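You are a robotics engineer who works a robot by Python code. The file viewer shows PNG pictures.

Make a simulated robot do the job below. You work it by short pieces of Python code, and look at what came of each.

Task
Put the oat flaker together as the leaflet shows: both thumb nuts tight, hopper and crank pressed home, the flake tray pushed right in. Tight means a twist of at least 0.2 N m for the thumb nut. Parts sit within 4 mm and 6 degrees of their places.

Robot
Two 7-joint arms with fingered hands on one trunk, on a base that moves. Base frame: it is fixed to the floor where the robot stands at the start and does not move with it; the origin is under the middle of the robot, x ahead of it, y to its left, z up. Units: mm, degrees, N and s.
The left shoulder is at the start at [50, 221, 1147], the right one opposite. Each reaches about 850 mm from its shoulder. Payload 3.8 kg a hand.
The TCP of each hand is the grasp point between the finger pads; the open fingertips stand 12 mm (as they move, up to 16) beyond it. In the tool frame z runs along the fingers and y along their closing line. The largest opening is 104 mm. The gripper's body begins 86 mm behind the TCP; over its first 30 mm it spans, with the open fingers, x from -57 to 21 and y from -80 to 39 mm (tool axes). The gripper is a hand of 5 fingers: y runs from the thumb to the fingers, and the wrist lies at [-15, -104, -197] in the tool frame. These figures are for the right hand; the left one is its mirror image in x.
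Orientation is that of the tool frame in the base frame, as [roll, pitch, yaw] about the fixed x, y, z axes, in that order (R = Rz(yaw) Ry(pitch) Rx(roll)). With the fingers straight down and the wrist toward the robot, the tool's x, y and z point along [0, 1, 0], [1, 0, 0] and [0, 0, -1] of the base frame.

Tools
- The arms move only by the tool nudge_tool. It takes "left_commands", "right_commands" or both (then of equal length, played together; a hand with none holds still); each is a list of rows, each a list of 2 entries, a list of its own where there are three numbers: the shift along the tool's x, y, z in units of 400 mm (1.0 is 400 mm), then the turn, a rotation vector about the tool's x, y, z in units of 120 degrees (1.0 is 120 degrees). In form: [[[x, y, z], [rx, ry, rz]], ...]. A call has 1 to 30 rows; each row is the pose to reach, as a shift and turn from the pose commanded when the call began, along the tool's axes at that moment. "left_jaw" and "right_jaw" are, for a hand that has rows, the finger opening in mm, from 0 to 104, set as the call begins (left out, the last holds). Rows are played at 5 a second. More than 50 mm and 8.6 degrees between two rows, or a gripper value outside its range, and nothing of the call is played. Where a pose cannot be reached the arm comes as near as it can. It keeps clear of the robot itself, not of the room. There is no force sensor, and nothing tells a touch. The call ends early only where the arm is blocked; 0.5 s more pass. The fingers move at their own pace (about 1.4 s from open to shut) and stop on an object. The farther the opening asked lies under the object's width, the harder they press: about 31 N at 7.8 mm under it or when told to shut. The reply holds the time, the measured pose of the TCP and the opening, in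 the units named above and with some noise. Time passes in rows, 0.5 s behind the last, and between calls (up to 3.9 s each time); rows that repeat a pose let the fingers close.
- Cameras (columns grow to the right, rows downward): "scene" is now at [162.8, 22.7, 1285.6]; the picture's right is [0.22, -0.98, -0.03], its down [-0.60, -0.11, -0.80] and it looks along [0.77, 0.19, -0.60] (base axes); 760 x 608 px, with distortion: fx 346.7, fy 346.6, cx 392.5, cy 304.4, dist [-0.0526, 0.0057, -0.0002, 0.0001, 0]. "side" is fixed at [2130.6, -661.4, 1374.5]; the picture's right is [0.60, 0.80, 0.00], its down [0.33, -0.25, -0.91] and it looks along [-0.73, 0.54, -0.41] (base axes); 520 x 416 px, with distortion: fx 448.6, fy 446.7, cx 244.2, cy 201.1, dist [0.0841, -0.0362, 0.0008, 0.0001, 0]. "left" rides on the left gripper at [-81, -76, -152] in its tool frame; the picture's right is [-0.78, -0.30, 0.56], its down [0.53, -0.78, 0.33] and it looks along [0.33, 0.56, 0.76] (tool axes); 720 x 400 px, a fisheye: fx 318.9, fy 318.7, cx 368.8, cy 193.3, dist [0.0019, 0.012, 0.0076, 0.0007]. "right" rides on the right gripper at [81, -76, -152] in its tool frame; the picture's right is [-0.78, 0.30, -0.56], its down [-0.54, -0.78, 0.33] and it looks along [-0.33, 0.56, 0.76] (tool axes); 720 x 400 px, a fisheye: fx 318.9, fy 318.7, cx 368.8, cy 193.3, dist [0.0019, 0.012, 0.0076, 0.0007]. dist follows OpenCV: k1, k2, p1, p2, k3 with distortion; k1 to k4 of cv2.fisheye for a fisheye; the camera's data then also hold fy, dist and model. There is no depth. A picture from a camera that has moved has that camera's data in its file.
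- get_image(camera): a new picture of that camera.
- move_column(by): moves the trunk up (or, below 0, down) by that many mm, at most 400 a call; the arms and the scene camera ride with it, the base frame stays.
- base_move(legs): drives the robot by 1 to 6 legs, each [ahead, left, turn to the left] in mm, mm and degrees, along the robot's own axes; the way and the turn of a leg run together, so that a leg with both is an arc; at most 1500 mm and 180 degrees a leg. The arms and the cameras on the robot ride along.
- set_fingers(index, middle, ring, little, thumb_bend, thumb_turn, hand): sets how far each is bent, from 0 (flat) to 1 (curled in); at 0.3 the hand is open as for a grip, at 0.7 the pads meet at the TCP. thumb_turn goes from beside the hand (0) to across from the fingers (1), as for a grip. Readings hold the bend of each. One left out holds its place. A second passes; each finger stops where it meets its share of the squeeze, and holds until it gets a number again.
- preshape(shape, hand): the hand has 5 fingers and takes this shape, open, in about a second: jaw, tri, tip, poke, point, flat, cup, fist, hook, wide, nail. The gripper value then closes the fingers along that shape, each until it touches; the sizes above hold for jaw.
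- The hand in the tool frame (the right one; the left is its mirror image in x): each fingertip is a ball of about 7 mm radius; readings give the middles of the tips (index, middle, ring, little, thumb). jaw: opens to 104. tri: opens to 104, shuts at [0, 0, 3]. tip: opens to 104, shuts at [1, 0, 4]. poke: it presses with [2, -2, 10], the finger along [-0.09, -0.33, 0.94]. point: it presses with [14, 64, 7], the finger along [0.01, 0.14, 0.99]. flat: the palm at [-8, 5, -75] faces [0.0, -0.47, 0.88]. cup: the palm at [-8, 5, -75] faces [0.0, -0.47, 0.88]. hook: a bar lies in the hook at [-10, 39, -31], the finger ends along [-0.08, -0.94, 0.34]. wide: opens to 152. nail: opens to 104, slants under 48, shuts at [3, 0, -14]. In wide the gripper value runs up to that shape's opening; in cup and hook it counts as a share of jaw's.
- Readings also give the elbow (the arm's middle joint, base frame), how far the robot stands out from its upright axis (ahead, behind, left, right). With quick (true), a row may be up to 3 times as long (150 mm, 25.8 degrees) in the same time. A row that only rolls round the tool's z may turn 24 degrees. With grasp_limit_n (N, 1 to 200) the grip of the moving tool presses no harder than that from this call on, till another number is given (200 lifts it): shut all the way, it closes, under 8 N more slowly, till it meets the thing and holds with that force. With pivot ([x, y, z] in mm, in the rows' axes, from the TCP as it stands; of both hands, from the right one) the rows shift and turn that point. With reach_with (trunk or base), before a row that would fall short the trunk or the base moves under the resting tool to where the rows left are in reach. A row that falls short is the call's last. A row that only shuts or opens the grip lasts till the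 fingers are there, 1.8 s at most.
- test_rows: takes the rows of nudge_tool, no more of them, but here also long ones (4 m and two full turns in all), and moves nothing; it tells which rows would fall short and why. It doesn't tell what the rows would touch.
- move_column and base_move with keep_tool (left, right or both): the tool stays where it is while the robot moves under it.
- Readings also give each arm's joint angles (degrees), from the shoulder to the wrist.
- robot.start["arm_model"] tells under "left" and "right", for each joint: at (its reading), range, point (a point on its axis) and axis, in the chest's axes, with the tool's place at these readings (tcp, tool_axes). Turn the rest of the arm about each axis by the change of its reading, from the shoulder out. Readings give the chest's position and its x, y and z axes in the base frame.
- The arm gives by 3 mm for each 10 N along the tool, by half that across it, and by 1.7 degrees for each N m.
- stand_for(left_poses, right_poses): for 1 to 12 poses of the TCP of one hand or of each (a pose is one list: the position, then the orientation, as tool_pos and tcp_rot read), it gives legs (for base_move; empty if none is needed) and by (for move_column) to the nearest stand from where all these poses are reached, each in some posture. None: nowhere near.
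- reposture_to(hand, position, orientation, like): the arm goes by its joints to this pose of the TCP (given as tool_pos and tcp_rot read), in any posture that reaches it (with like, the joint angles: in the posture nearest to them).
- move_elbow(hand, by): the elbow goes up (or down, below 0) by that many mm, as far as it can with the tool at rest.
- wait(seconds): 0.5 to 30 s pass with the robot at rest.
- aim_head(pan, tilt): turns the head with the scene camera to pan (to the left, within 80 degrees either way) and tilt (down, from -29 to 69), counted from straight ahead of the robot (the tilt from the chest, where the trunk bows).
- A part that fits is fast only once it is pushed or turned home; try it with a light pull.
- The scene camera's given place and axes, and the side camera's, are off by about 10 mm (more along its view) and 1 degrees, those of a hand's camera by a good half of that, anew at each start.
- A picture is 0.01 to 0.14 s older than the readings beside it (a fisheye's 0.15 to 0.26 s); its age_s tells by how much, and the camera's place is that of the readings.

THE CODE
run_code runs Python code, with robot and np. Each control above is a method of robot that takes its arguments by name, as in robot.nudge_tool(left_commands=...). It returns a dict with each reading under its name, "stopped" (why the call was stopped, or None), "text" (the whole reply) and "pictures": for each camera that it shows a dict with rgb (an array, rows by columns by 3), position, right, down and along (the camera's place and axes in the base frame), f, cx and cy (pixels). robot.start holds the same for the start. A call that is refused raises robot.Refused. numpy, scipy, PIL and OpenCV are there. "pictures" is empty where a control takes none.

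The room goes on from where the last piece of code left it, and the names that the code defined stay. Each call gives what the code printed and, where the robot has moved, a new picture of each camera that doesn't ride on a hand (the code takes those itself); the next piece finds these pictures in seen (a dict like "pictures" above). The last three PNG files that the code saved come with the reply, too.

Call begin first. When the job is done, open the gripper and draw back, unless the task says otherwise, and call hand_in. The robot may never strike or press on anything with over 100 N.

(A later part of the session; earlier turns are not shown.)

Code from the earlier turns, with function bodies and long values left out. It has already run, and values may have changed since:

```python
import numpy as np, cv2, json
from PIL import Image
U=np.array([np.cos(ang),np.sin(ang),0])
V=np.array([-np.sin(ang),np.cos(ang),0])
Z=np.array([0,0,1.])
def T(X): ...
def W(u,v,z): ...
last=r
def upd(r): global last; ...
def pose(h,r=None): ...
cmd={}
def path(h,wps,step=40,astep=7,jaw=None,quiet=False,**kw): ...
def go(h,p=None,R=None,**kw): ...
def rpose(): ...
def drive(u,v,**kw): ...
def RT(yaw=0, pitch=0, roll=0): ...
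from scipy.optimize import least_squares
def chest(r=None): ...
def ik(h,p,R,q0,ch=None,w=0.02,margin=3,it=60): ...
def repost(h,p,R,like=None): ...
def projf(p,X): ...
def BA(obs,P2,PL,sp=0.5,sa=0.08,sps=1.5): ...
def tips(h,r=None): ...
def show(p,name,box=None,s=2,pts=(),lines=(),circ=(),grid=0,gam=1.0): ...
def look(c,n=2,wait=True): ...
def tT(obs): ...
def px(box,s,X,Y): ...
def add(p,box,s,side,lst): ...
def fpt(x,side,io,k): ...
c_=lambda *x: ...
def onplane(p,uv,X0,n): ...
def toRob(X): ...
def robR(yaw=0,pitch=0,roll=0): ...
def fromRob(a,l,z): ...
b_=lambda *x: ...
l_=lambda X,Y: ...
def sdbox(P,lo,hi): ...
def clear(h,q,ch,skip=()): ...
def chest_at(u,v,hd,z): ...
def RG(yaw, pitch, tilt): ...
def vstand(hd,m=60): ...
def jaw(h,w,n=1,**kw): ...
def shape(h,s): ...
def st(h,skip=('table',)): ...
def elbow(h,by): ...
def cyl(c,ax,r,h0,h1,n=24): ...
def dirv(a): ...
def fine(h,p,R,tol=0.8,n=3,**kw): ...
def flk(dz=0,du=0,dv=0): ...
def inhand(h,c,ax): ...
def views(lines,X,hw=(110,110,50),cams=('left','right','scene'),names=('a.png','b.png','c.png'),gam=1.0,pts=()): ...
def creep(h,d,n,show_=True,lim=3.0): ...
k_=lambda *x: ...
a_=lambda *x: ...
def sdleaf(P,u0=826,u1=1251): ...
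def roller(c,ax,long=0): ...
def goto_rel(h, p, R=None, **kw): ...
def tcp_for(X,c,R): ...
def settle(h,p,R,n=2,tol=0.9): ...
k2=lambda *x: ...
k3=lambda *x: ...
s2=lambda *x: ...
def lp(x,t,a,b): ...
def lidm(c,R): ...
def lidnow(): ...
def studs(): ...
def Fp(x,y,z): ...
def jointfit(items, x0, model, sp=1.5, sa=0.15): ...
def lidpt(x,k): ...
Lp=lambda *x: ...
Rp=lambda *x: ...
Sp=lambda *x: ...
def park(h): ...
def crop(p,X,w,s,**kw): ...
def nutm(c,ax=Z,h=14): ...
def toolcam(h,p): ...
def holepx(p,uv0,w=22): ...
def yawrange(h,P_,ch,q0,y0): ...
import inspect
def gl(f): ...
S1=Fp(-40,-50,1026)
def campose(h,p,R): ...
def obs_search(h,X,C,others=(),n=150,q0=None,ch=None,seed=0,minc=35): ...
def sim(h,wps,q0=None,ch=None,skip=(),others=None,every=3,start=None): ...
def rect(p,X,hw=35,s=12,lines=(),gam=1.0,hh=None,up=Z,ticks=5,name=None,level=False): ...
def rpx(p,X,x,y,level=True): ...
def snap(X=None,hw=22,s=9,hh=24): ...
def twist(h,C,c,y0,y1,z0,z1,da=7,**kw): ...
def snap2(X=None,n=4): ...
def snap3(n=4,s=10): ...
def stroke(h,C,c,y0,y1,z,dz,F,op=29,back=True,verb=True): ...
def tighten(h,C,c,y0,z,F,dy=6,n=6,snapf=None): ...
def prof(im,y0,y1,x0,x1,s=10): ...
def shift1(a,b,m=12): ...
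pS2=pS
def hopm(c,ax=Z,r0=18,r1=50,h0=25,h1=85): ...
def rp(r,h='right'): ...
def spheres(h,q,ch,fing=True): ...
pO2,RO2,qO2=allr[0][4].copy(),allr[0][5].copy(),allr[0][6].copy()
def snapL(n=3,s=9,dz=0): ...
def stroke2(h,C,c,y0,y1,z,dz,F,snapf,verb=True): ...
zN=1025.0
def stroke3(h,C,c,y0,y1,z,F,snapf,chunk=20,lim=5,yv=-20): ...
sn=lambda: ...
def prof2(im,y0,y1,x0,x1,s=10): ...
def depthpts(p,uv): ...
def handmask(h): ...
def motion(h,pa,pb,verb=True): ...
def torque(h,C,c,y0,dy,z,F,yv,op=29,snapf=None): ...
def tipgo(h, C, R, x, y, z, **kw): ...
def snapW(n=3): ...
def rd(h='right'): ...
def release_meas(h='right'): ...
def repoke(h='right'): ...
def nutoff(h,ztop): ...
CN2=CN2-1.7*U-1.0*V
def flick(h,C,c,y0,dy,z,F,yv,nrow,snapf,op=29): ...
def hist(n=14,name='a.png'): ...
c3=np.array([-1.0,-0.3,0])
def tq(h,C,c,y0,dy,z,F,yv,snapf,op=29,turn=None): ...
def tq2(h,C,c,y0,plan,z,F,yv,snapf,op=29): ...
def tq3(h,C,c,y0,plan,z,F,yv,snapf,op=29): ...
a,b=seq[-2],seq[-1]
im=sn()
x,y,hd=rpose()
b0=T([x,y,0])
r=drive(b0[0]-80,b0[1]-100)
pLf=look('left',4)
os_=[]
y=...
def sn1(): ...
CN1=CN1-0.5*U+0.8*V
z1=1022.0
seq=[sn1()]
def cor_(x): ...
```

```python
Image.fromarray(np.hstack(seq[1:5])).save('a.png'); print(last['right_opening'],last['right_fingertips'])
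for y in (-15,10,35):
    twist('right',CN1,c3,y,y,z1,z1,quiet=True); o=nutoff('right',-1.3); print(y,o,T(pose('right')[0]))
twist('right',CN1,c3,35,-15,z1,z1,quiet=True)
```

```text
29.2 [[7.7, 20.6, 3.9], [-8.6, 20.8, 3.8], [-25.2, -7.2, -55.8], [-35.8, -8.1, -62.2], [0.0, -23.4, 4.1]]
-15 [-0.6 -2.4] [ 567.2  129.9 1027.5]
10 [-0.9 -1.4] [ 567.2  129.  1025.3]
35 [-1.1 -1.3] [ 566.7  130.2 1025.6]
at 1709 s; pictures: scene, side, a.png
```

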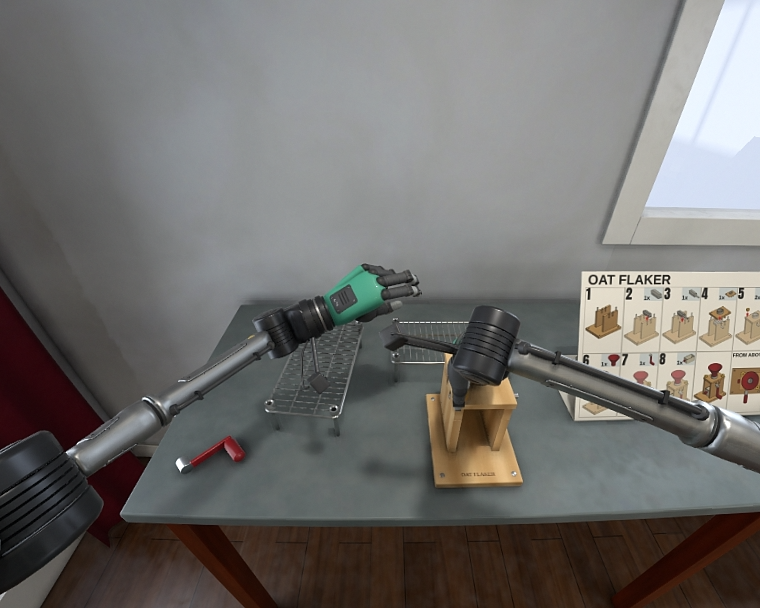

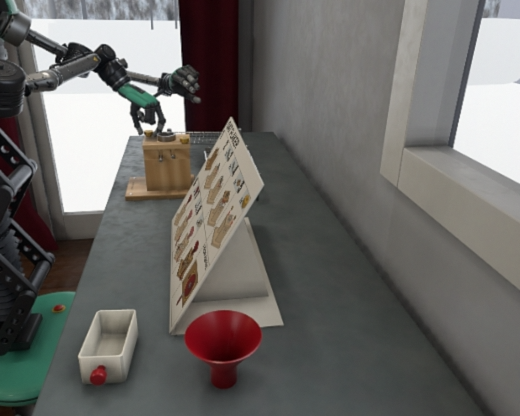

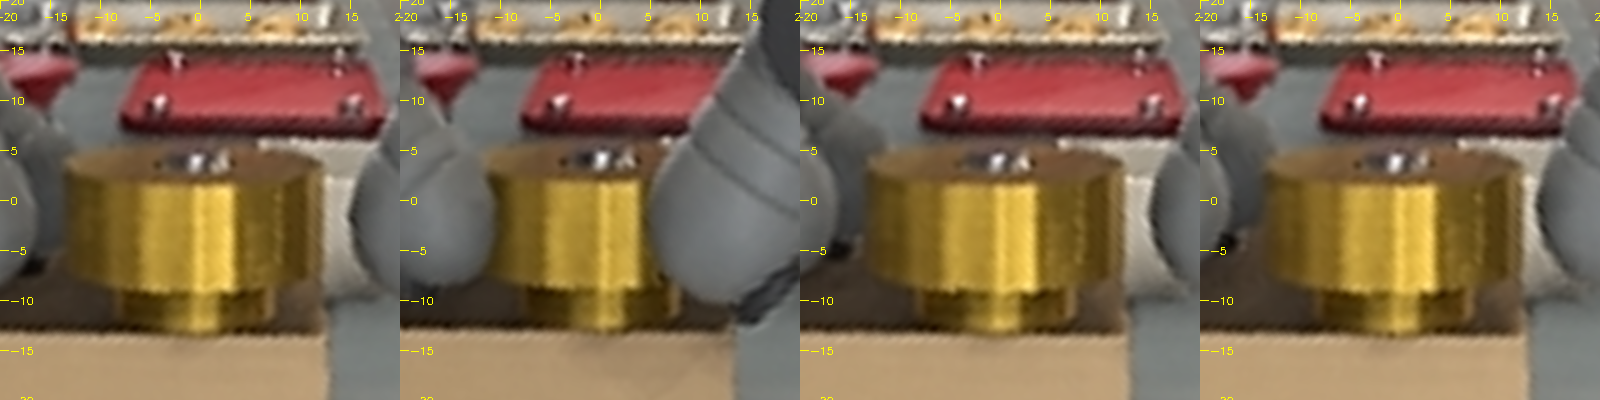

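```python
c4=np.array([0.2,0.6,0]); z1=1021.5
for F,pl in ((20,[20,0.98,30]),(23,[15,0.98,35]),(26,[15,0.985,35]),(28,[10,0.98,35])):
    cor_(tq3('right',CN1,c4,-15+pl[0]+pl[2],pl,z1,F,-15,sn1)); print(last['right_opening'])
hist(8)
```

```text
F 20 [20, 0.98, 30] [[8, 16, -9, 15, -1, -16], [9, 15, -8, 16, -1, -15], [9, 16, -8, 16, 6, -14], [9, 11, -9, 15, 14, 2]] 
   give [2.9, 4.0, 1.5] [0.08, 0.25, 0.16] torque -0.09 shift (np.float64(-0.18), np.float64(1.0))
   corrected -0.15
30.3
F 23 [15, 0.98, 35] [[10, 16, -8, 16, -1, -15], [10, 15, -10, 14, 1, -15], [10, 15, -10, 14, 7, -14], [8, 10, -11, 13, 14, 4]] 
   give [4.3, 2.1, 4.1] [0.56, 0.2, -0.08] torque 0.05 shift (np.float64(-0.86), np.float64(0.93))
   corrected -0.11
28.2
F 26 [15, 0.985, 35] [[9, 17, -10, 11, -2, -14], [10, 16, -10, 14, -6, -14], [11, 18, -10, 14, -3, -13], [8, 13, -11, 12, 17, 8]] 
   give [0.9, 4.2, 1.8] [0.29, 0.09, 0.1] torque -0.06 shift (np.float64(-0.64), np.float64(0.99))
   corrected -0.02
28.1
F 28 [10, 0.98, 35] [[10, 16, -8, 15, -2, -15], [8, 15, -8, 16, -5, -15], [11, 18, -9, 14, -1, -13], [11, 15, -9, 18, 15, 11]] 
   give [3.5, -1.6, 3.6] [0.93, 0.43, -0.58] torque 0.34 shift (np.float64(0.46), np.float64(0.99))
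   corrected 0.16
31.5
at 1760 s; pictures: scene, side, a.png
```

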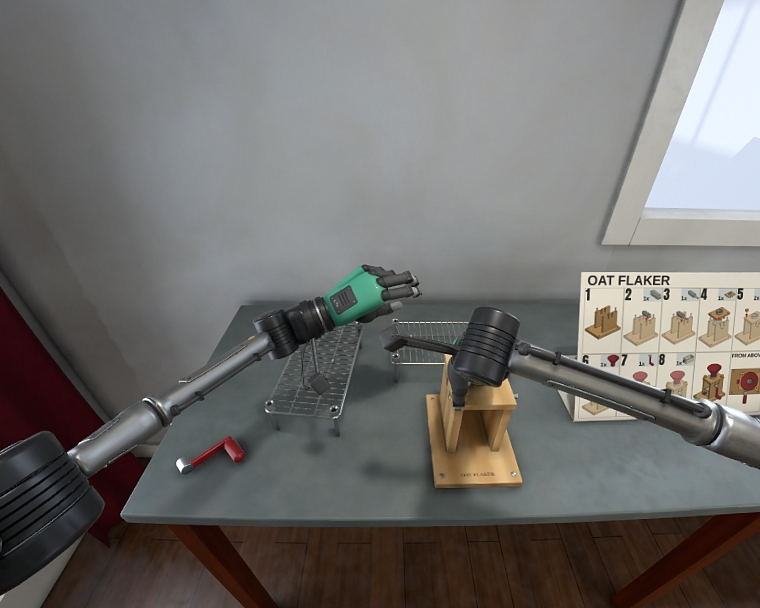

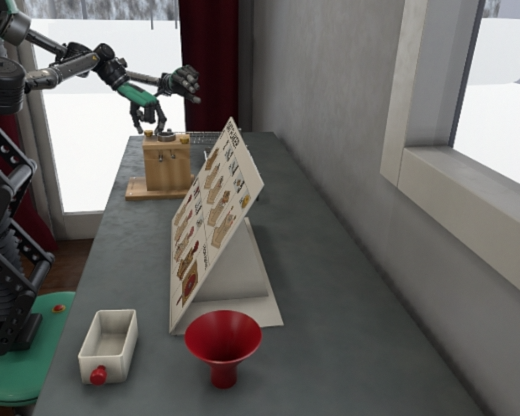

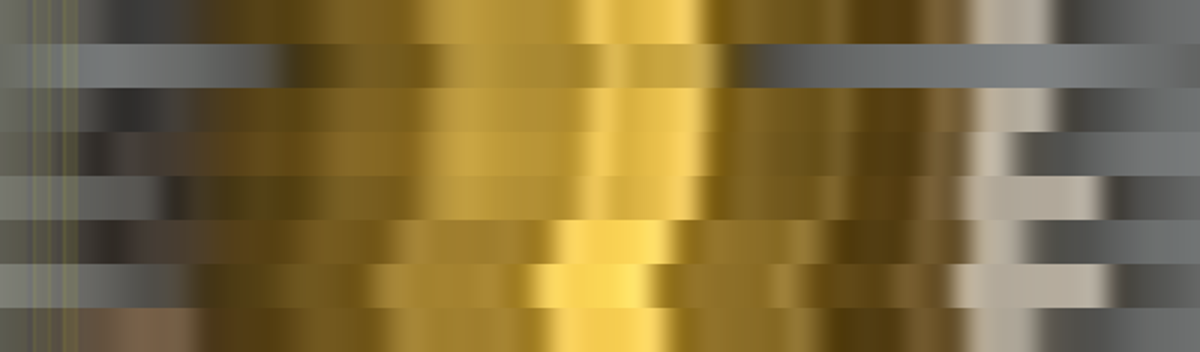

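```python
c4=np.array([0.3,-0.2,0]); z1=1023.0
def stud_sh(): a,b=seq[-2],seq[-1]; print('   stud shift',shift1(prof2(a,3,5,-6,6),prof2(b,3,5,-6,6)),last['right_opening'])
for F,pl in ((22,[20,0.985,25]),(25,[20,0.985,25]),(28,[15,0.985,30]),(28,[15,0.985,30])):
    cor_(tq3('right',CN1,c4,-15+pl[0]+pl[2],pl,z1,F,-15,sn1)); stud_sh()
hist(8)
```

```text
F 22 [20, 0.985, 25] [[9, 16, -9, 15, -1, -17], [9, 14, -9, 16, -1, -16], [9, 14, -10, 16, 5, -16], [7, 10, -11, 13, 13, 2]] 
   give [5.5, 1.3, 3.4] [0.43, 0.26, -0.24] torque 0.14 shift (np.float64(0.09), np.float64(1.0))
   corrected -0.08
   stud shift (np.float64(0.07), np.float64(0.99)) 27.7
F 25 [20, 0.985, 25] [[9, 18, -10, 14, -1, -15], [9, 15, -8, 14, -7, -14], [8, 18, -10, 2, -1, -12], [8, 18, -10, 4, 2, -14]] 
   give [-7.7, -2.6, 3.0] [0.64, -0.28, 0.12] torque -0.07 shift (np.float64(-0.15), np.float64(0.99))
   corrected 0.23
   stud shift (np.float64(0.02), np.float64(1.0)) 29.1
F 28 [15, 0.985, 30] [[10, 16, -10, 11, 0, -16], [5, 16, -10, 8, -4, -14], [5, 17, -9, 2, 1, -12], [5, 13, -8, 1, 0, -8]] 
   give [-13.5, 1.1, 3.9] [0.28, -0.52, 0.72] torque -0.42 shift (np.float64(0.09), np.float64(1.0))
   corrected 0.20
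   stud shift (np.float64(0.06), np.float64(0.98)) 29.4
F 28 [15, 0.985, 30] [[14, 14, -7, 12, 0, -16], [1, 15, -10, 8, -2, -15], [7, 17, -10, 2, 2, -12], [8, 14, -10, 2, -2, -8]] 
   give [-13.9, 1.3, 3.4] [0.29, -0.53, 0.79] torque -0.46 shift (np.float64(-0.18), np.float64(0.99))
   corrected 0.18
   stud shift (np.float64(-0.04), np.float64(0.98)) 29.8
at 1811 s; pictures: scene, side, a.png
```

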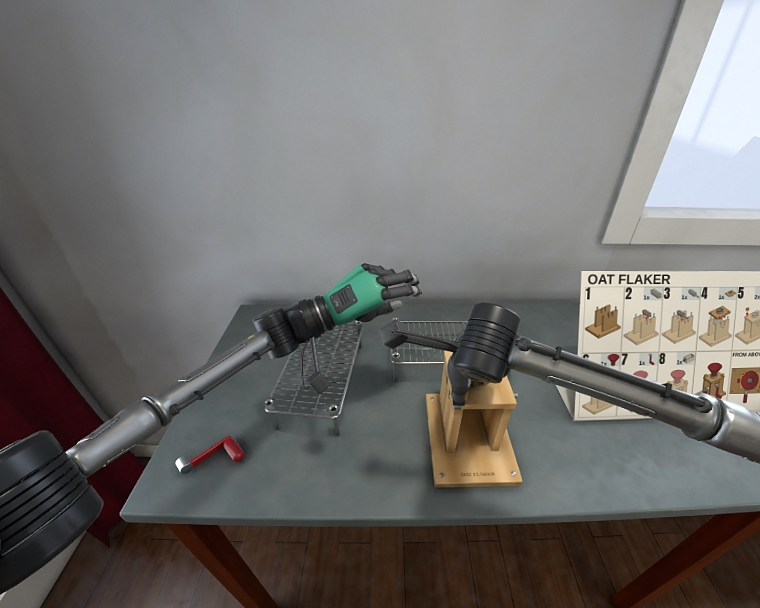

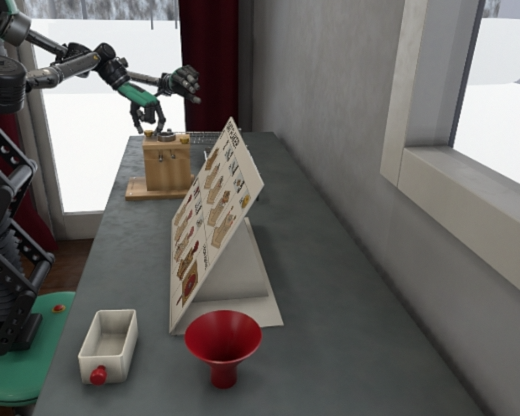

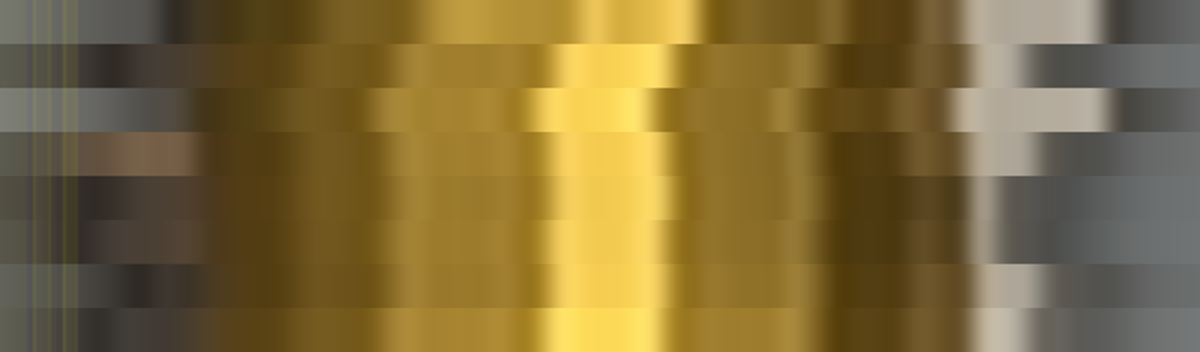

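```python
def tq4(h,C,c,y0,plan,z,F,yv,snapf,op=29):
    twist(h,C,c,yv,y0,z,z,quiet=True); o=nutoff(h,-1.0)
    if o is not None:
        C=C+cmd[h][1]@np.r_[np.clip(o-c[:2],-2,2)*0.7,0]; twist(h,C,c,y0,y0,z,z,quiet=True)
    e0=pose(h)[0]-cmd[h][0]
    jaw(h,0,6,grasp_limit_n=F); tt=lambda:np.array(last[h+'_fingertips'])[[0,1,4],:2].round().astype(int).ravel().tolist()
    log=[tt()]; y=y0
    for a in plan:
        if a>1: twist(h,C,c,y,y-a,z,z,da=6,quiet=True); y-=a
        else: upd(robot.set_fingers(thumb_turn=a,hand=h))
        log.append(tt()); p,R=pose(h)
        if abs(log[-1][4])>7 or last['stopped'] or np.linalg.norm(p-cmd[h][0]-e0)>4.5: break
    pb=look(h,2,False); jaw(h,op+3,6); pa=look(h,3); x=motion(h,pa,pb,False)
    twist(h,C,c,y,yv,z,z,quiet=True); im=snapf()
    print('F',F,o,log,'\n   give',x[:3].round(1).tolist(),x[3:].round(2).tolist(),'torque %.2f'%(-x[5]/1.7),'shift',shift1(prof2(seq[-1],-7,1,-9,9),prof2(im,-7,1,-9,9),33))
    seq.append(im); return x
c4=np.array([-0.5,-0.3,0]); z1=1023.0
for F,pl in ((18,[18,0.99,12]),(20,[18,0.985,12]),(20,[18,0.98,10])):
    cor_(tq4('right',CN1,c4,15,pl,z1,F,-15,sn1)); stud_sh()
hist(6); Image.fromarray(seq[-1]).save('b.png')
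```

```text
F 18 [-0.8  1. ] [[9, 15, -9, 16, 0, -16], [9, 14, -9, 16, -4, -16], [10, 14, -9, 15, 0, -16], [11, 15, -9, 12, 0, -18]] 
   give [-4.0, 1.8, 0.7] [0.16, 0.02, -3.07] torque 1.80 shift (np.float64(-0.72), np.float64(1.0))
   corrected 2.02
   stud shift (np.float64(-0.6), np.float64(0.97)) 31.5
F 20 [ 0.2 -1.3] [[7, 15, -9, 15, 0, -17], [9, 14, -9, 16, -4, -15], [10, 15, -10, 15, 2, -15], [7, 11, -10, 13, 15, 4]] 
   give [2.3, 1.9, 3.9] [0.49, -0.16, -1.02] torque 0.60 shift (np.float64(0.28), np.float64(1.0))
   corrected 0.53
   stud shift (np.float64(0.3), np.float64(0.99)) 32.9
F 20 [ 1.  -1.8] [[9, 15, -9, 17, 1, -15], [10, 14, -9, 17, -4, -15], [10, 15, -10, 16, 0, -16], [9, 10, -9, 14, 13, 2]] 
   give [2.3, 0.6, 1.1] [0.01, 0.32, -1.4] torque 0.82 shift (np.float64(0.34), np.float64(0.99))
   corrected 0.73
   stud shift (np.float64(0.31), np.float64(0.96)) 31.8
at 1845 s; pictures: scene, side, a.png, b.png
```

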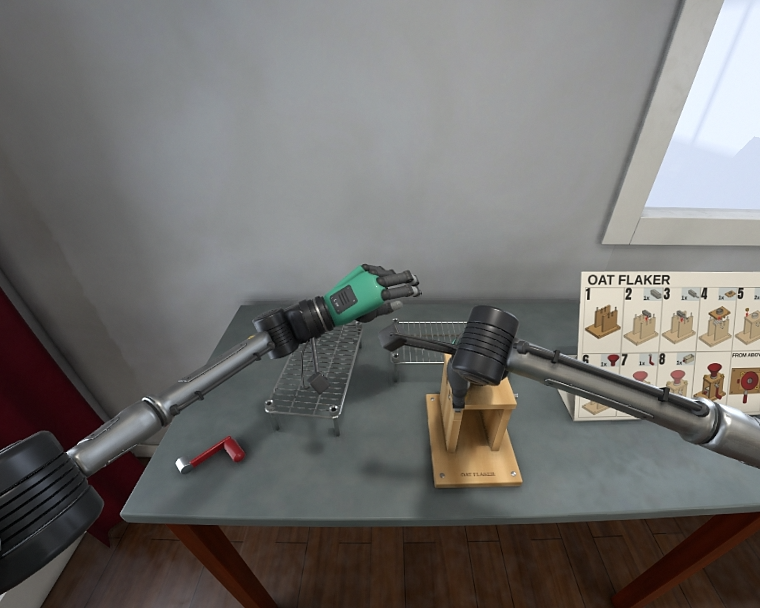

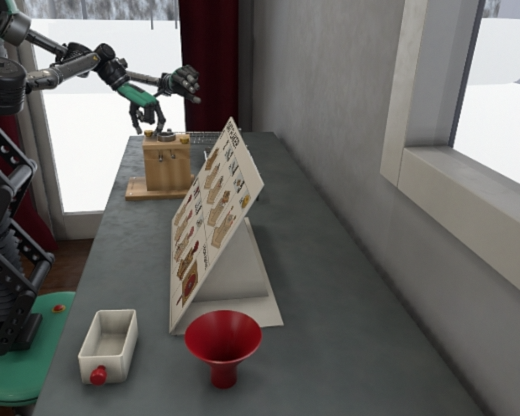

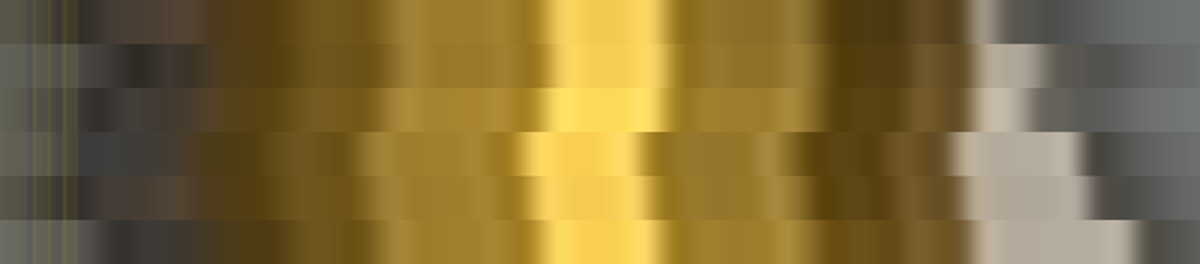

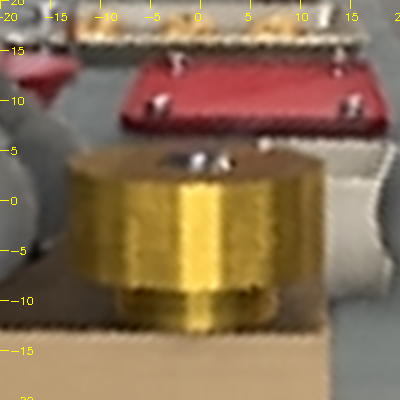

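```python
exec(inspect.getsource(tq4).replace("pb=look(h,2,False)","pb=look(h,2)"))
for F,pl in ((18,[18,0.99,12]),(20,[18,0.99,12]),(22,[18,0.99,12]),(22,[18,0.995,12])):
    cor_(tq4('right',CN1,c4,25,pl,z1,F,-15,sn1)); stud_sh()
hist(6)
```

```text
F 18 [ 0.6 -1.6] [[9, 13, -9, 15, 1, -17], [10, 13, -10, 17, -4, -16], [10, 14, -10, 17, 3, -14], [9, 11, -10, 17, 8, -12]] 
   give [3.4, 0.2, 0.2] [-0.06, 0.14, -0.21] torque 0.12 shift (np.float64(0.05), np.float64(0.99))
   corrected -0.03
   stud shift (np.float64(0.04), np.float64(0.97)) 30.4
F 20 [-1.2 -1.3] [[10, 15, -8, 14, 0, -16], [10, 15, -9, 14, -4, -16], [10, 16, -9, 14, 5, -16], [10, 15, -10, 16, 1, -14]] 
   give [0.9, -1.2, 0.9] [0.06, 0.07, -0.39] torque 0.23 shift (np.float64(-0.2), np.float64(1.0))
   corrected 0.16
   stud shift (np.float64(-0.09), np.float64(0.98)) 31.6
F 22 [ 0.3 -1.3] [[8, 15, -10, 16, 1, -16], [8, 13, -8, 17, -4, -16], [10, 13, -7, 17, 3, -16], [8, 9, -8, 15, 11, -1]] 
   give [7.1, 3.5, 0.1] [-0.14, 0.44, -0.32] torque 0.19 shift (np.float64(0.03), np.float64(1.0))
   corrected -0.07
   stud shift (np.float64(0.02), np.float64(1.0)) 32.4
F 22 [ 0.3 -0.6] [[9, 14, -9, 15, 1, -17], [9, 13, -7, 17, -4, -16], [9, 13, -8, 17, 3, -16], [9, 13, -10, 18, 2, -16]] 
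   give [4.9, 0.3, 1.6] [0.07, 0.23, -0.44] torque 0.26 shift (np.float64(-0.13), np.float64(1.0))
   corrected 0.05
   stud shift (np.float64(-0.0), np.float64(1.0)) 33.1
at 1895 s; pictures: scene, side, a.png
```

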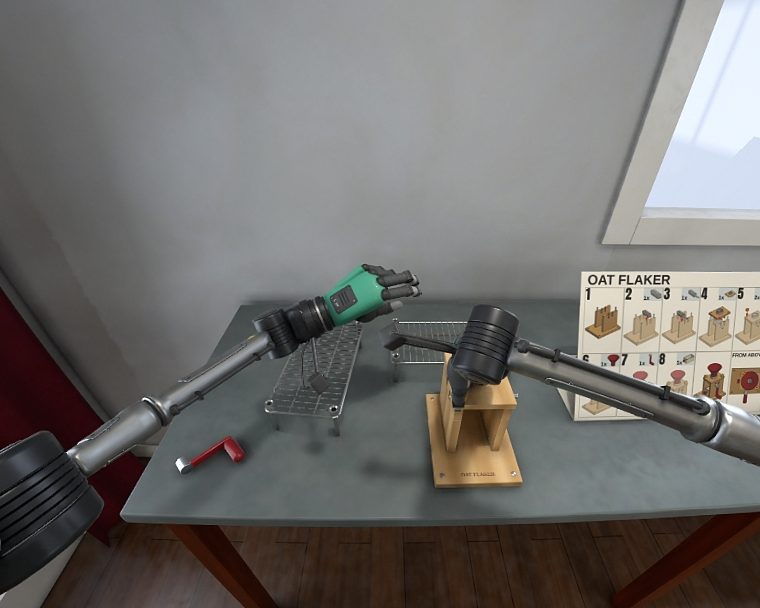

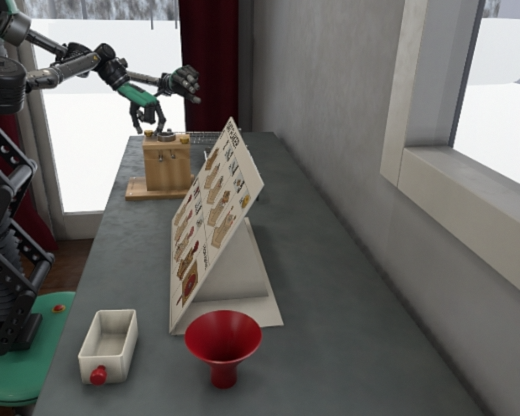

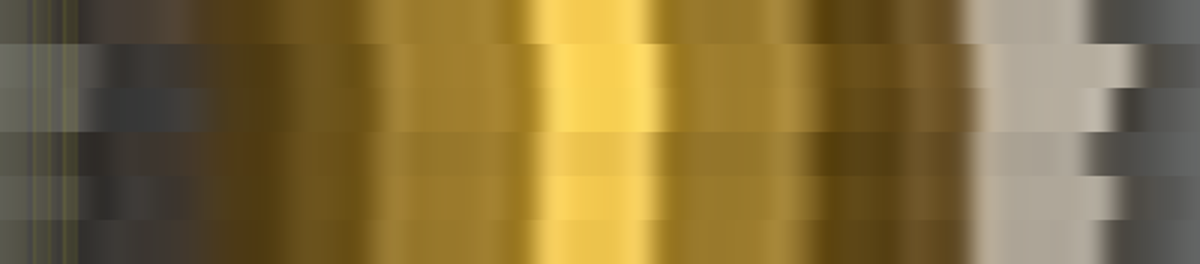

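```python
nut1_ref=seq[-1].copy()
twist('right',CN1,c4,-15,10,z1,z1,quiet=True); twist('right',CN1,c4,10,10,1075,1075,step=10,quiet=True)
go('right',W(660,100,1170),RT(10,15),step=25)
go('left',cmd['left'][0]+Z*120-U*70-V*30,None,step=30)
QP=[21,60,-10,136,32,-62,41]
def parkq(h):
    s=1 if h=='left' else -1
    p,R=fromRob(490,s*215,last['chest position'][2]-80),robR(-s*10,35)
    q1,er=ik(h,p,R,QP,chest()); q0=np.array(last[h+'_joint angles'])
    c=min((clear(h,q0+(q1-q0)*t,chest()) for t in np.linspace(0,1,9)),key=lambda a:a[0]); print(h,'clear',c)
    if c[0]>50: repost(h,p,R,like=q1)
FING={'left':True,'right':True}
parkq('left'); parkq('right')
pS=look('scene',3); Image.fromarray(crop(pS,Fp(0,0,990),70,7)).save('a.png')
```

```text
right T [ 659.7   95.3 1172.1] err [-2.5 -4.   2.1] aerr 0.2 open 33.6 q [63.2, 74.2, -59.2, 133.8, 47.4, -63.9, 54.5]
left T [ 414.6  237.3 1231.6] err [-6.3 -4.3  1.3] aerr 0.3 open 34.5 q [59.2, 43.5, -60.0, 82.0, -8.8, 35.7, 51.4]
left clear (213, 'rack2', 'cam')
left T [ 247.2  129.9 1245.8] q [38.1, 77.6, -31.0, 135.8, 33.0, -51.6, 57.8] elbow [ -40.  -278.7 1280.2]
right clear (136, 'flaker', 'finger')
right T [ 677.6  128.5 1246.7] q [37.8, 76.6, -30.0, 135.8, 33.4, -52.5, 56.6] elbow [ 961.2 -283.5 1273.9]
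[405, 312, 545, 452] 7
at 1906 s; pictures: scene, side, a.png
```

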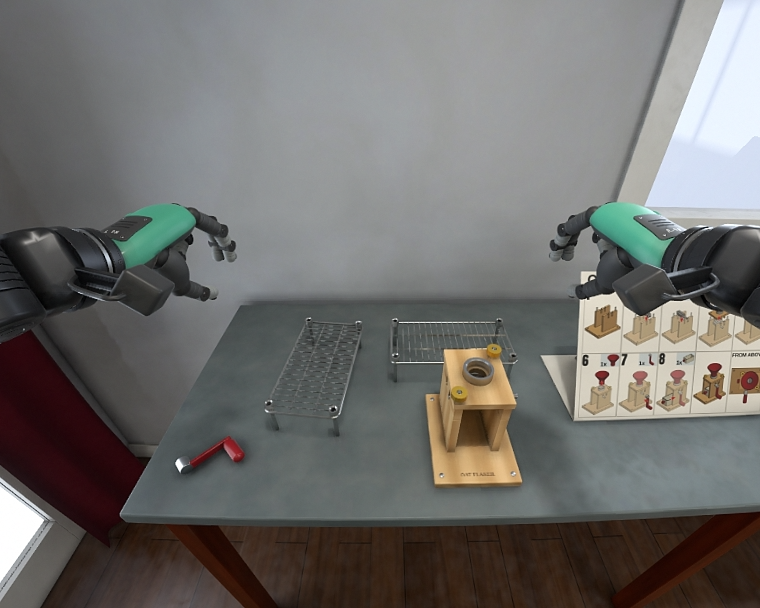

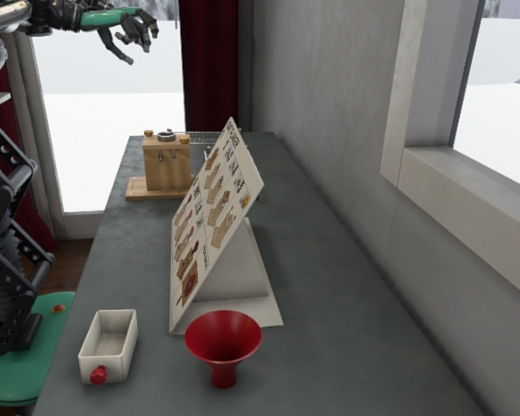

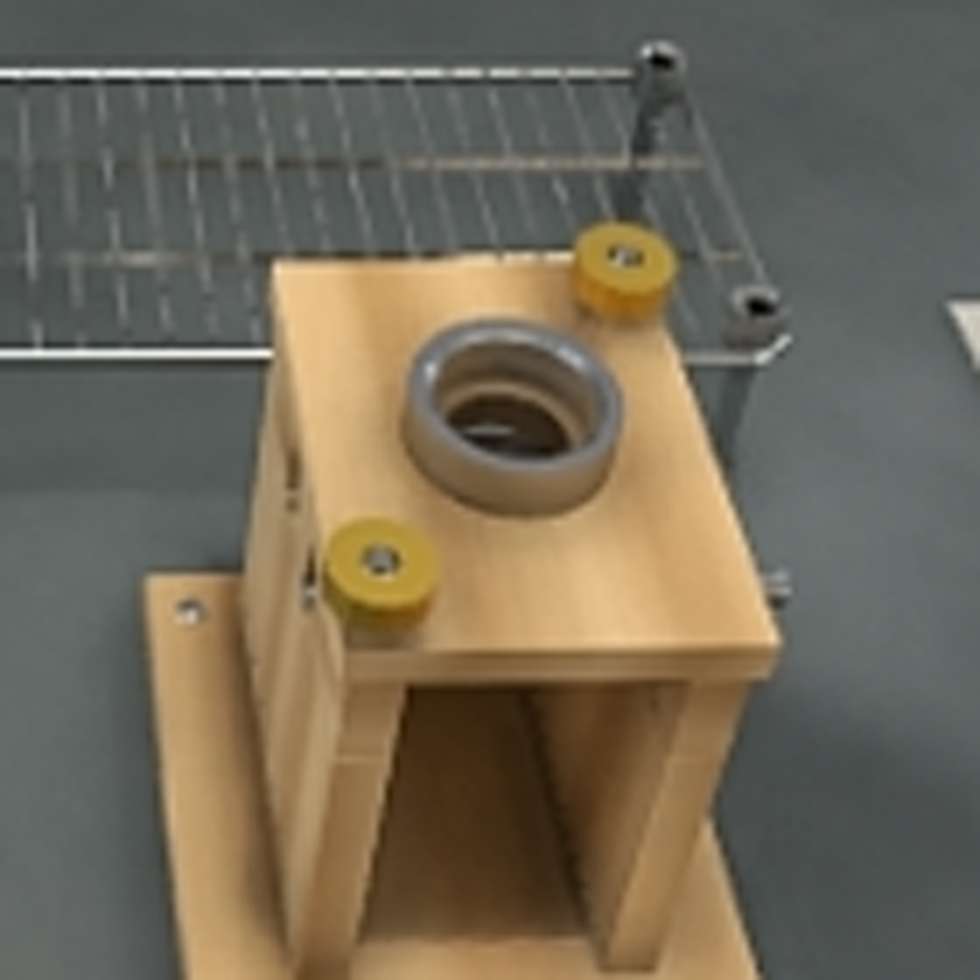

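```python
drive(470,-400); drive(1200,-400); drive(1200,-350)
print(last['stopped'],last['stands out'])
wps=[(W(1380,130,1100),RT(10,35)),(W(1365,170,1000),RT(5,38))]
sim('right',wps,skip=())
path('right',wps,step=30); st('right',())
pR=look('right',4); pS=look('scene',3,False)
HC=W(1349,269,860)
show(pR,'a.png',None,2,lines=hopm(HC,Z,18.5,54,30,84))
path('left',[(W(1050,130,1080),RT(-25,55))],step=30); st('left',())
pL=look('left',4); show(pL,'b.png',None,2)
```

```text
robot [ 471.8 -404.6] 61.1
robot [1221.4 -393.4] 61.4
robot [1203.4 -354.3] 61.1
None [532.0, 362.0, 577.0, 575.0]
0 [1406.  137. 1217.] [ 33.  76. -32. 137.  25. -51.  61.] 0.0 (239, 'leaf', 'finger')  elb [1701. -269. 1266.]
3 [1386.  132. 1129.] [ 22.  69. -38. 135.   4. -49.  68.] 0.0 (187, 'hopper', 'finger')  elb [1689. -272. 1222.]
6 [1372.  150. 1050.] [ 16.  57. -43. 124. -16. -47.  73.] 0.0 (112, 'hopper', 'finger')  elb [1656. -270. 1162.]
8 [1365.  170. 1000.] [ 14.  48. -44. 114. -28. -44.  77.] 0.0 (59, 'hopper', 'finger')  elb [1624. -268. 1126.]
right T [1366.   168.9 1000.6] err [ 0.3 -1.4  0.6] aerr 0.3 open 33.6 q [14.1, 48.3, -43.9, 114.5, -27.0, -43.4, 76.8]
  clear (61, 'hopper', 'finger') elbow [1624.  -268.6 1123.8] qm 29.5
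left T [1052.4  128.7 1081.7] err [ 1.4 -2.3  1.7] aerr 0.5 open 34.5 q [-5.6, 50.9, -22.2, 122.5, -53.8, -13.2, 96.0]
  clear (143, 'leaf', 'finger') elbow [ 763.  -338.1 1129.8] qm 21.5
at 1921 s; pictures: scene, side, a.png, b.png
```

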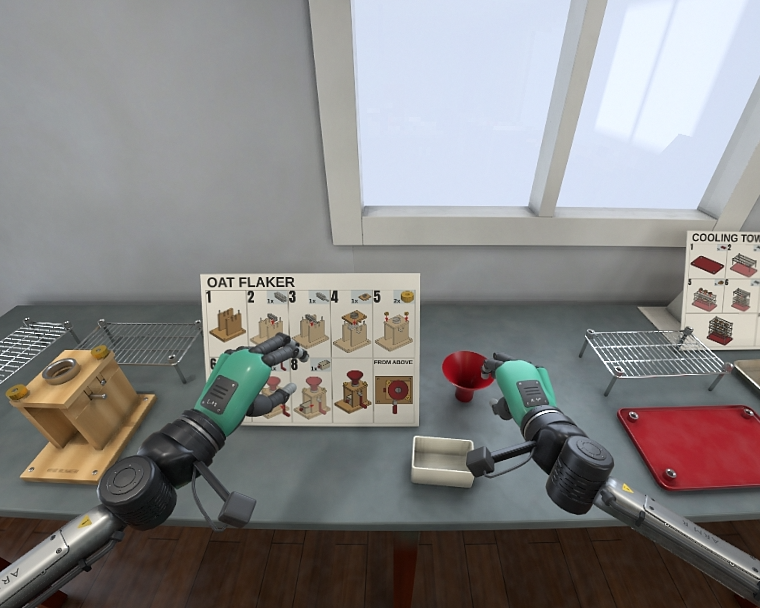

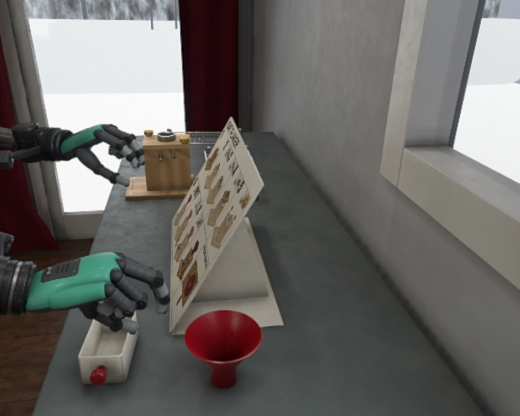

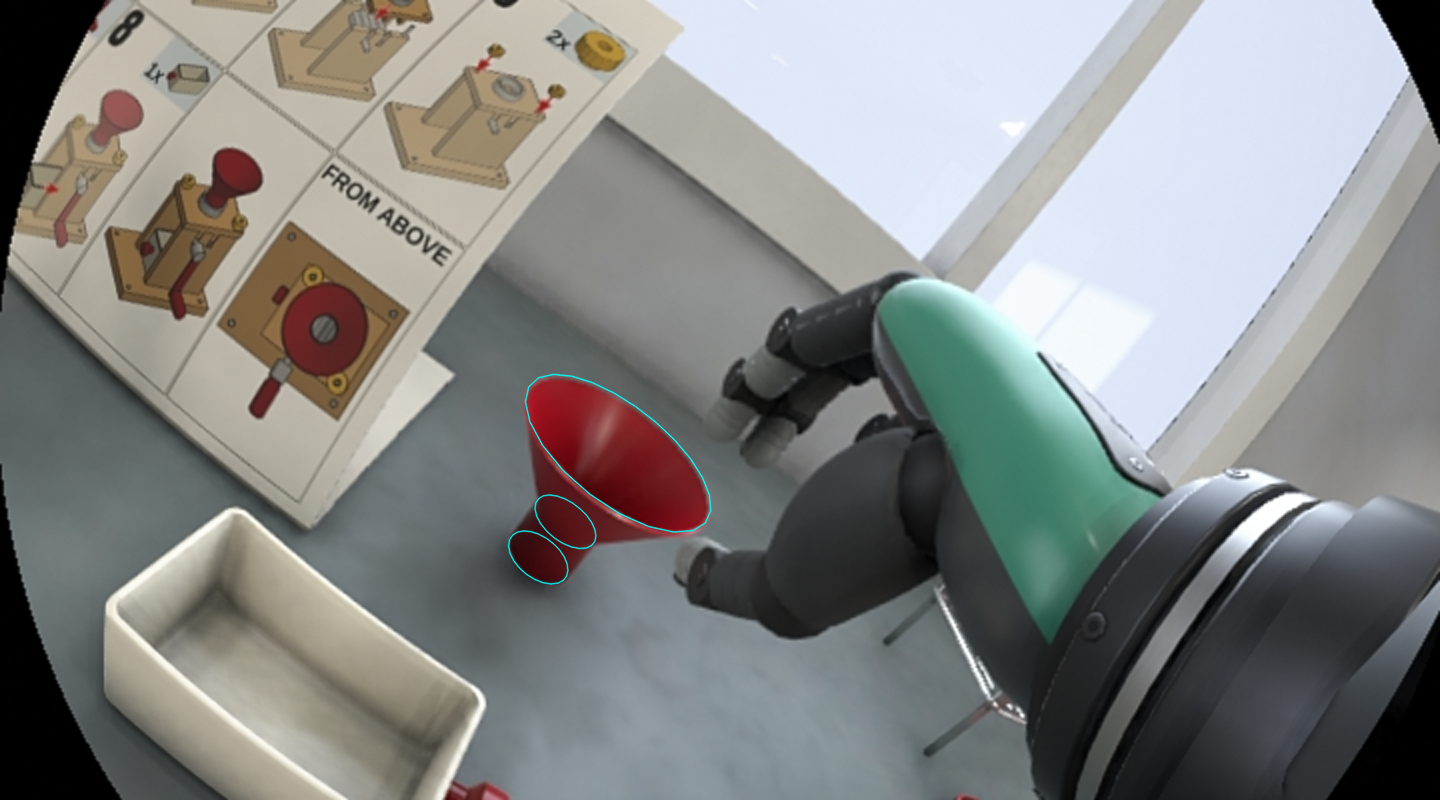

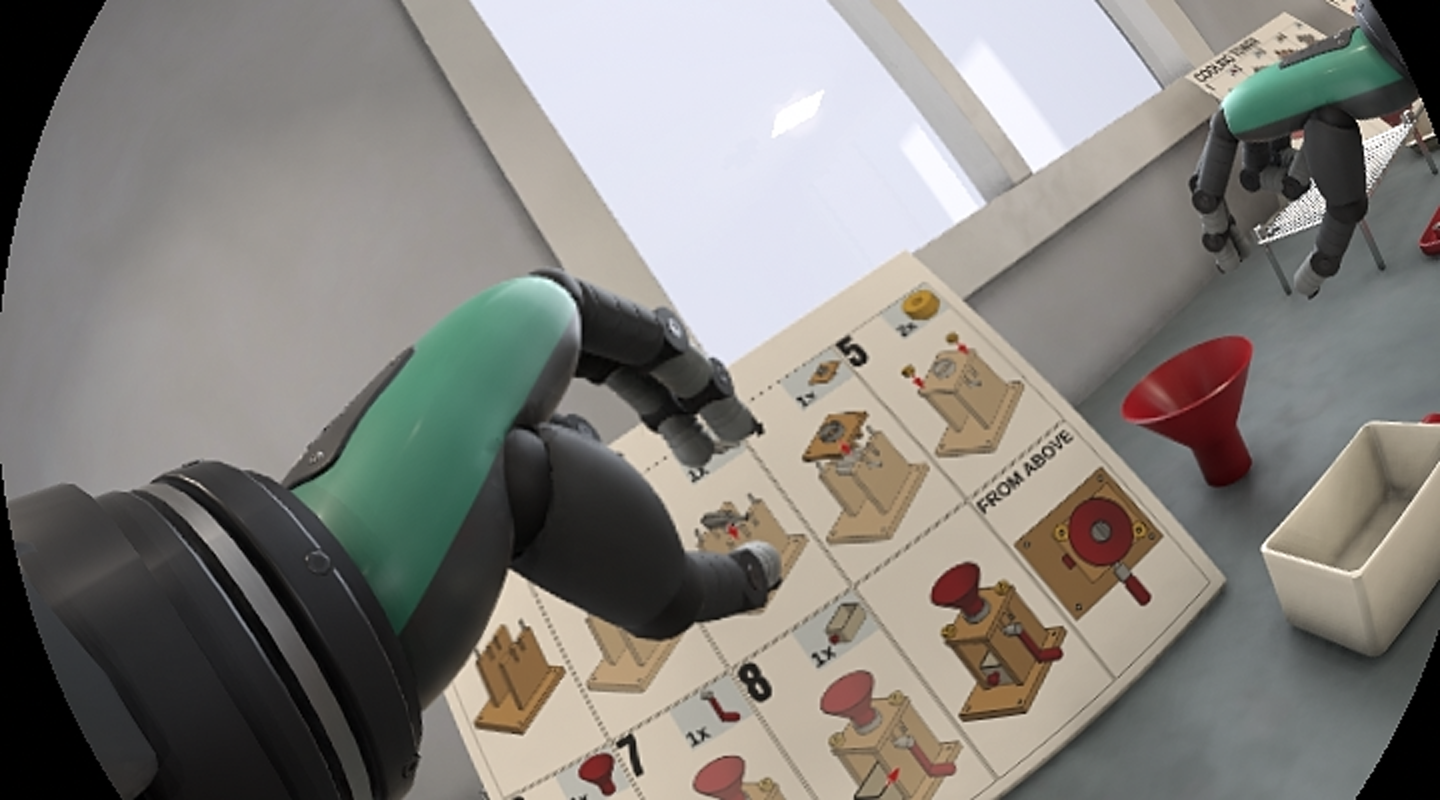

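```python
def redmask(p,box,s=3,thr=0.28):
    im=cv2.resize(p['rgb'][box[1]:box[3],box[0]:box[2]],None,fx=s,fy=s,interpolation=cv2.INTER_CUBIC).astype(float)
    r,g,b=im[...,0],im[...,1],im[...,2]; return ((r-np.maximum(g,b))/(r+np.maximum(g,b)+12)>thr).astype(np.uint8)
def redcontour(p,X,w,s=3,thr=0.22,step=3,allc=False):
    uv=projf(p,X)[0]; H,Wd=p['rgb'].shape[:2]; box=[max(0,int(uv[0]-w)),max(0,int(uv[1]-w)),min(Wd,int(uv[0]+w)),min(H,int(uv[1]+w))]
    m=redmask(p,box,s,thr); m=cv2.morphologyEx(m,cv2.MORPH_CLOSE,np.ones((5,5),np.uint8))
    cs,_=cv2.findContours(m,cv2.RETR_EXTERNAL,cv2.CHAIN_APPROX_NONE); cs=sorted(cs,key=cv2.contourArea,reverse=True)
    c=np.vstack([c_[:,0] for c_ in cs if cv2.contourArea(c_)>150]) if allc else cs[0][:,0]
    c=c[::step].astype(float); ok=(c[:,0]>1)&(c[:,1]>1)&(c[:,0]<m.shape[1]-2)&(c[:,1]<m.shape[0]-2)
    return (c[ok]+.5)/s-.5+box[:2]
from scipy.spatial import ConvexHull
def sdhull(Q,pts):
    h=ConvexHull(Q); return (pts@h.equations[:,:2].T+h.equations[:,2]).max(1)
def hopparts(c,ax,sh):
    r0,r1,h0,h1=sh; n=cyl(c,ax,r0,0,h0,48); return [np.vstack(n),np.vstack([n[1],cyl(c,ax,r1,h1,h1,64)[0]])]
def silres(p,parts,pts): return np.min([sdhull(projf(p,Q),pts) for Q in parts],0)
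obs=[(p,redcontour(p,HC+Z*45,w)) for p,w in ((pR,75),(pL,60),(pS,45),(pS2,45))]
def f(x):
    c=W(x[0],x[1],860); out=[]
    for i,(p,pts) in enumerate(obs):
        out.append(silres(p,hopparts(c,Z,x[2:6]),pts+x[6+2*i:8+2*i])+0.15)
    return np.r_[np.concatenate(out),x[6:]*2]
s=least_squares(f,np.r_[1349,269,18.5,54,30,84,np.zeros(8)],loss='cauchy',f_scale=0.5); print(s.x.round(2),np.median(np.abs(s.fun)))
HC=W(s.x[0],s.x[1],860); HS=s.x[2:6].copy(); print('slope',np.degrees(np.arctan2(HS[1]-HS[0],HS[3]-HS[2])))
def hopl(c,ax): return cyl(c,ax,HS[0],0,HS[2])+cyl(c,ax,HS[1],HS[3],HS[3],48)[:1]
Image.fromarray(crop(pR,HC+Z*45,70,7,lines=hopl(HC,Z),gam=0.7)).save('a.png'); Image.fromarray(crop(pL,HC+Z*45,55,9,lines=hopl(HC,Z),gam=0.7)).save('b.png')
```

```text
[1349.7  268.8   17.9   53.5   33.4   82.1   -0.     0.3   -0.1   -0.6   -0.2    0.3   -0.4    0.1] 0.18096887286983473
slope 36.248727959224084
[220, 180, 360, 320] 7
[547, 154, 657, 264] 9
at 1921 s; pictures: a.png, b.png
```

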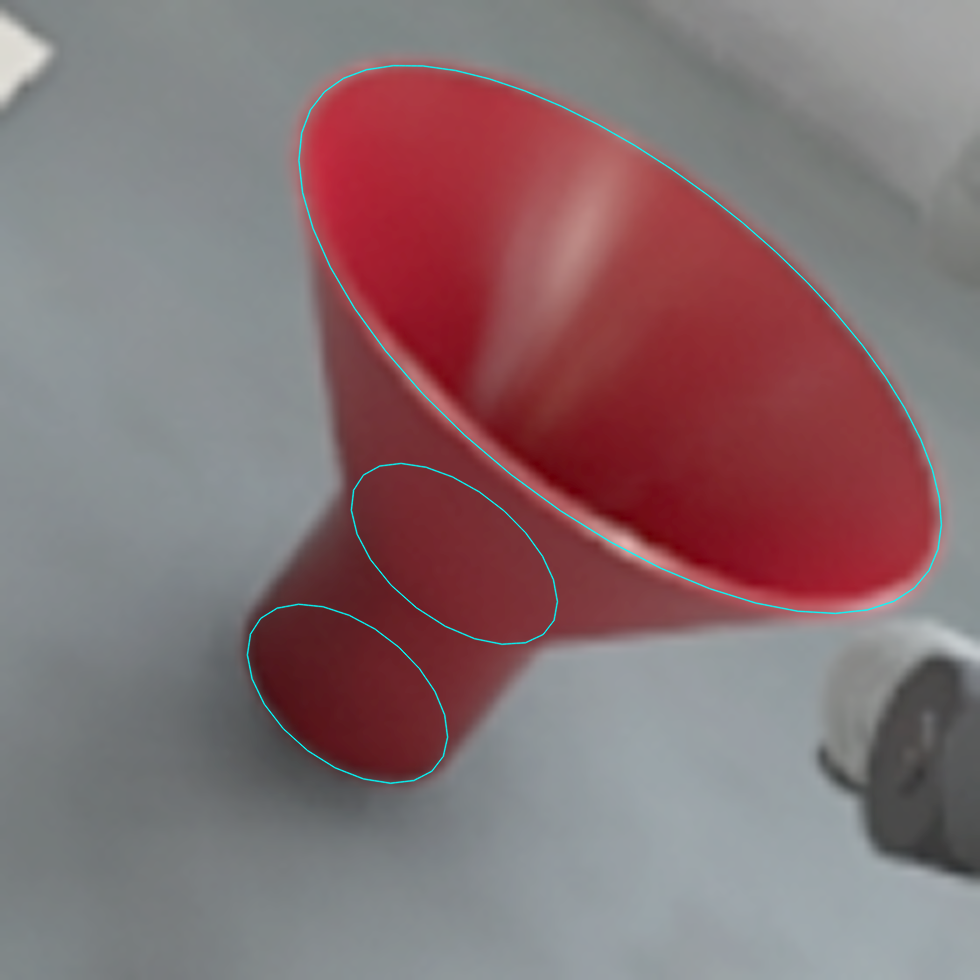

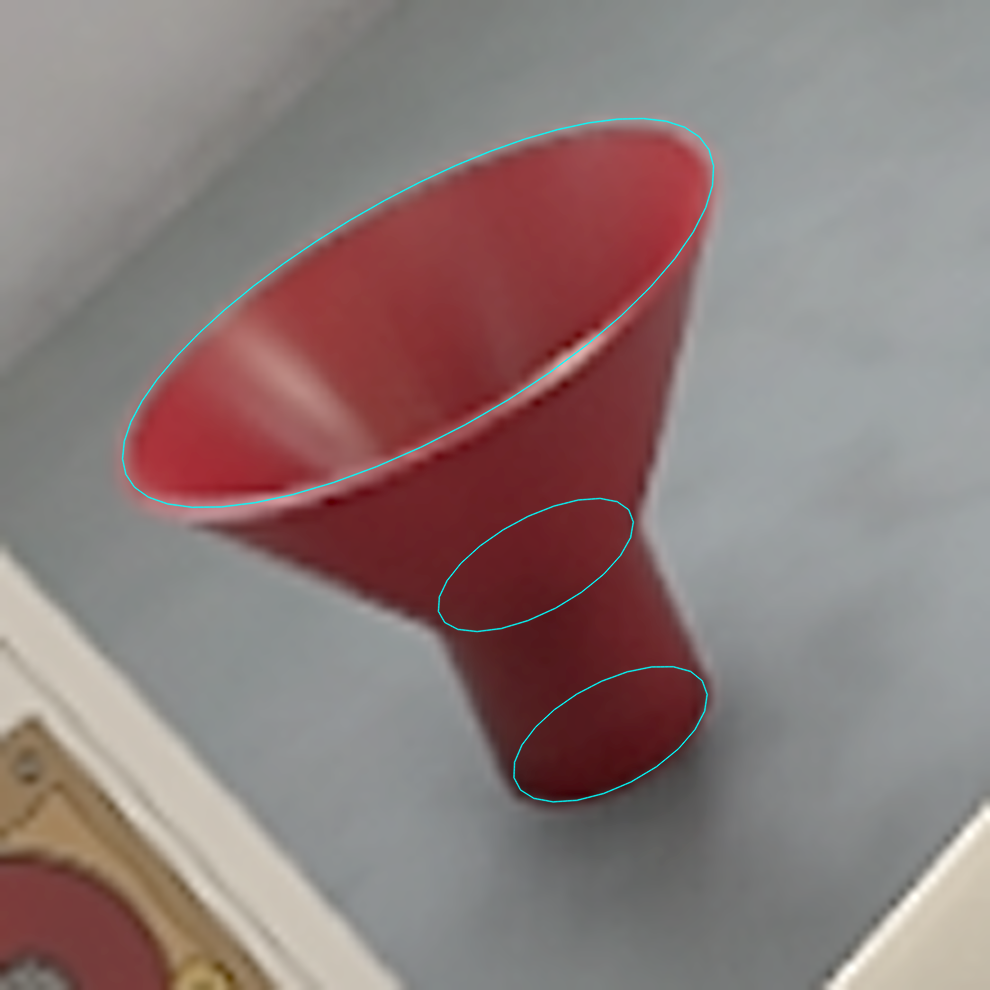

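```python
RH=RT(0,36); PH=HC+Z*68.7-V*42.3
jaw('right',28,3)
go('right',PH-RH[:,2]*55,RH,step=20); go('right',PH-RH[:,2]*25,RH,step=10); st('right',())
go('left',W(1120,120,1010),RT(-40,50),step=25); st('left',())
go('right',PH,RH,step=6)
pL=look('left',4); pR=look('right',4,False)
def hopfit(obs,c0,ax0,free=True,verb=True):
    a=np.cross(ax0,[0.1,0.9,0.2]); a/=np.linalg.norm(a); b=np.cross(ax0,a)
    def f(x):
        ax=ax0+x[3]*a+x[4]*b; ax/=np.linalg.norm(ax); P_=hopparts(c0+x[:3],ax,HS)
        return np.r_[np.concatenate([silres(p,P_,pts)+0.15 for p,pts in obs]),x[:3]*0.05]
    s=least_squares(f,np.zeros(5),loss='cauchy',f_scale=1.5,x_scale=[1,1,1,.02,.02]); s=least_squares(f,s.x,loss='cauchy',f_scale=0.4,x_scale=[1,1,1,.02,.02])
    ax=ax0+s.x[3]*a+s.x[4]*b; ax/=np.linalg.norm(ax); c=c0+s.x[:3]
    if verb: print('hopper foot',T(c).round(1),'tilt u,v deg',np.degrees([ax@U,ax@V]).round(1),'med %.2f'%np.median(np.abs(s.fun)))
    return c,ax
c,ax=hopfit([(pL,redcontour(pL,HC+Z*45,90)),(pR,redcontour(pR,HC+Z*45,110))],HC,Z)
p,R=pose('right'); print('wall mid in tool',R.T@(c+ax*65.9-V*40.2-p),last['right_fingertips'])
rect(pL,PH,60,8,name='a.png',lines=hopl(c,ax),gam=0.7); show(pR,'b.png',(230,130,470,340),4,gam=0.7,lines=hopl(c,ax))
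```

```text
right T [1348.9  193.4  972.5] err [-1.1 -0.3 -0.7] aerr 0.4 open 30.0 q [17.4, 38.2, -45.8, 105.6, -29.2, -47.4, 75.1]
right T [1349.6  212.3  948.5] err [ 0.1  0.4 -0.4] aerr 0.4 open 30.0 q [19.3, 35.2, -47.0, 98.0, -32.2, -43.5, 78.0]
  clear (5, 'hopper', 'finger') elbow [1572.1 -240.3 1093.7] qm 46.0
left T [1119.3  117.5 1009.1] err [-1.8 -1.9 -0.9] aerr 0.3 open 34.5 q [0.6, 41.8, -29.3, 110.3, -57.5, 5.1, 92.6]
  clear (116, 'table', 'finger') elbow [ 794.8 -320.1 1095.4] qm 33.7
right T [1347.5  228.   929.7] err [-1.2  2.4  1. ] aerr 0.3 open 30.0 q [20.5, 32.0, -47.0, 91.7, -34.8, -40.2, 79.8]
hopper foot [1349.5  267.9  860.6] tilt u,v deg [0.2 0.1] med 0.69
wall mid in tool [-2.3 -2.2  2.8] [[8.5, 20.5, 4.4], [-9.2, 21.2, 2.7], [-25.1, -7.2, -54.4], [-35.7, -8.0, -62.2], [0.5, -21.7, 2.5]]
at 1927 s; pictures: scene, side, a.png, b.png
```

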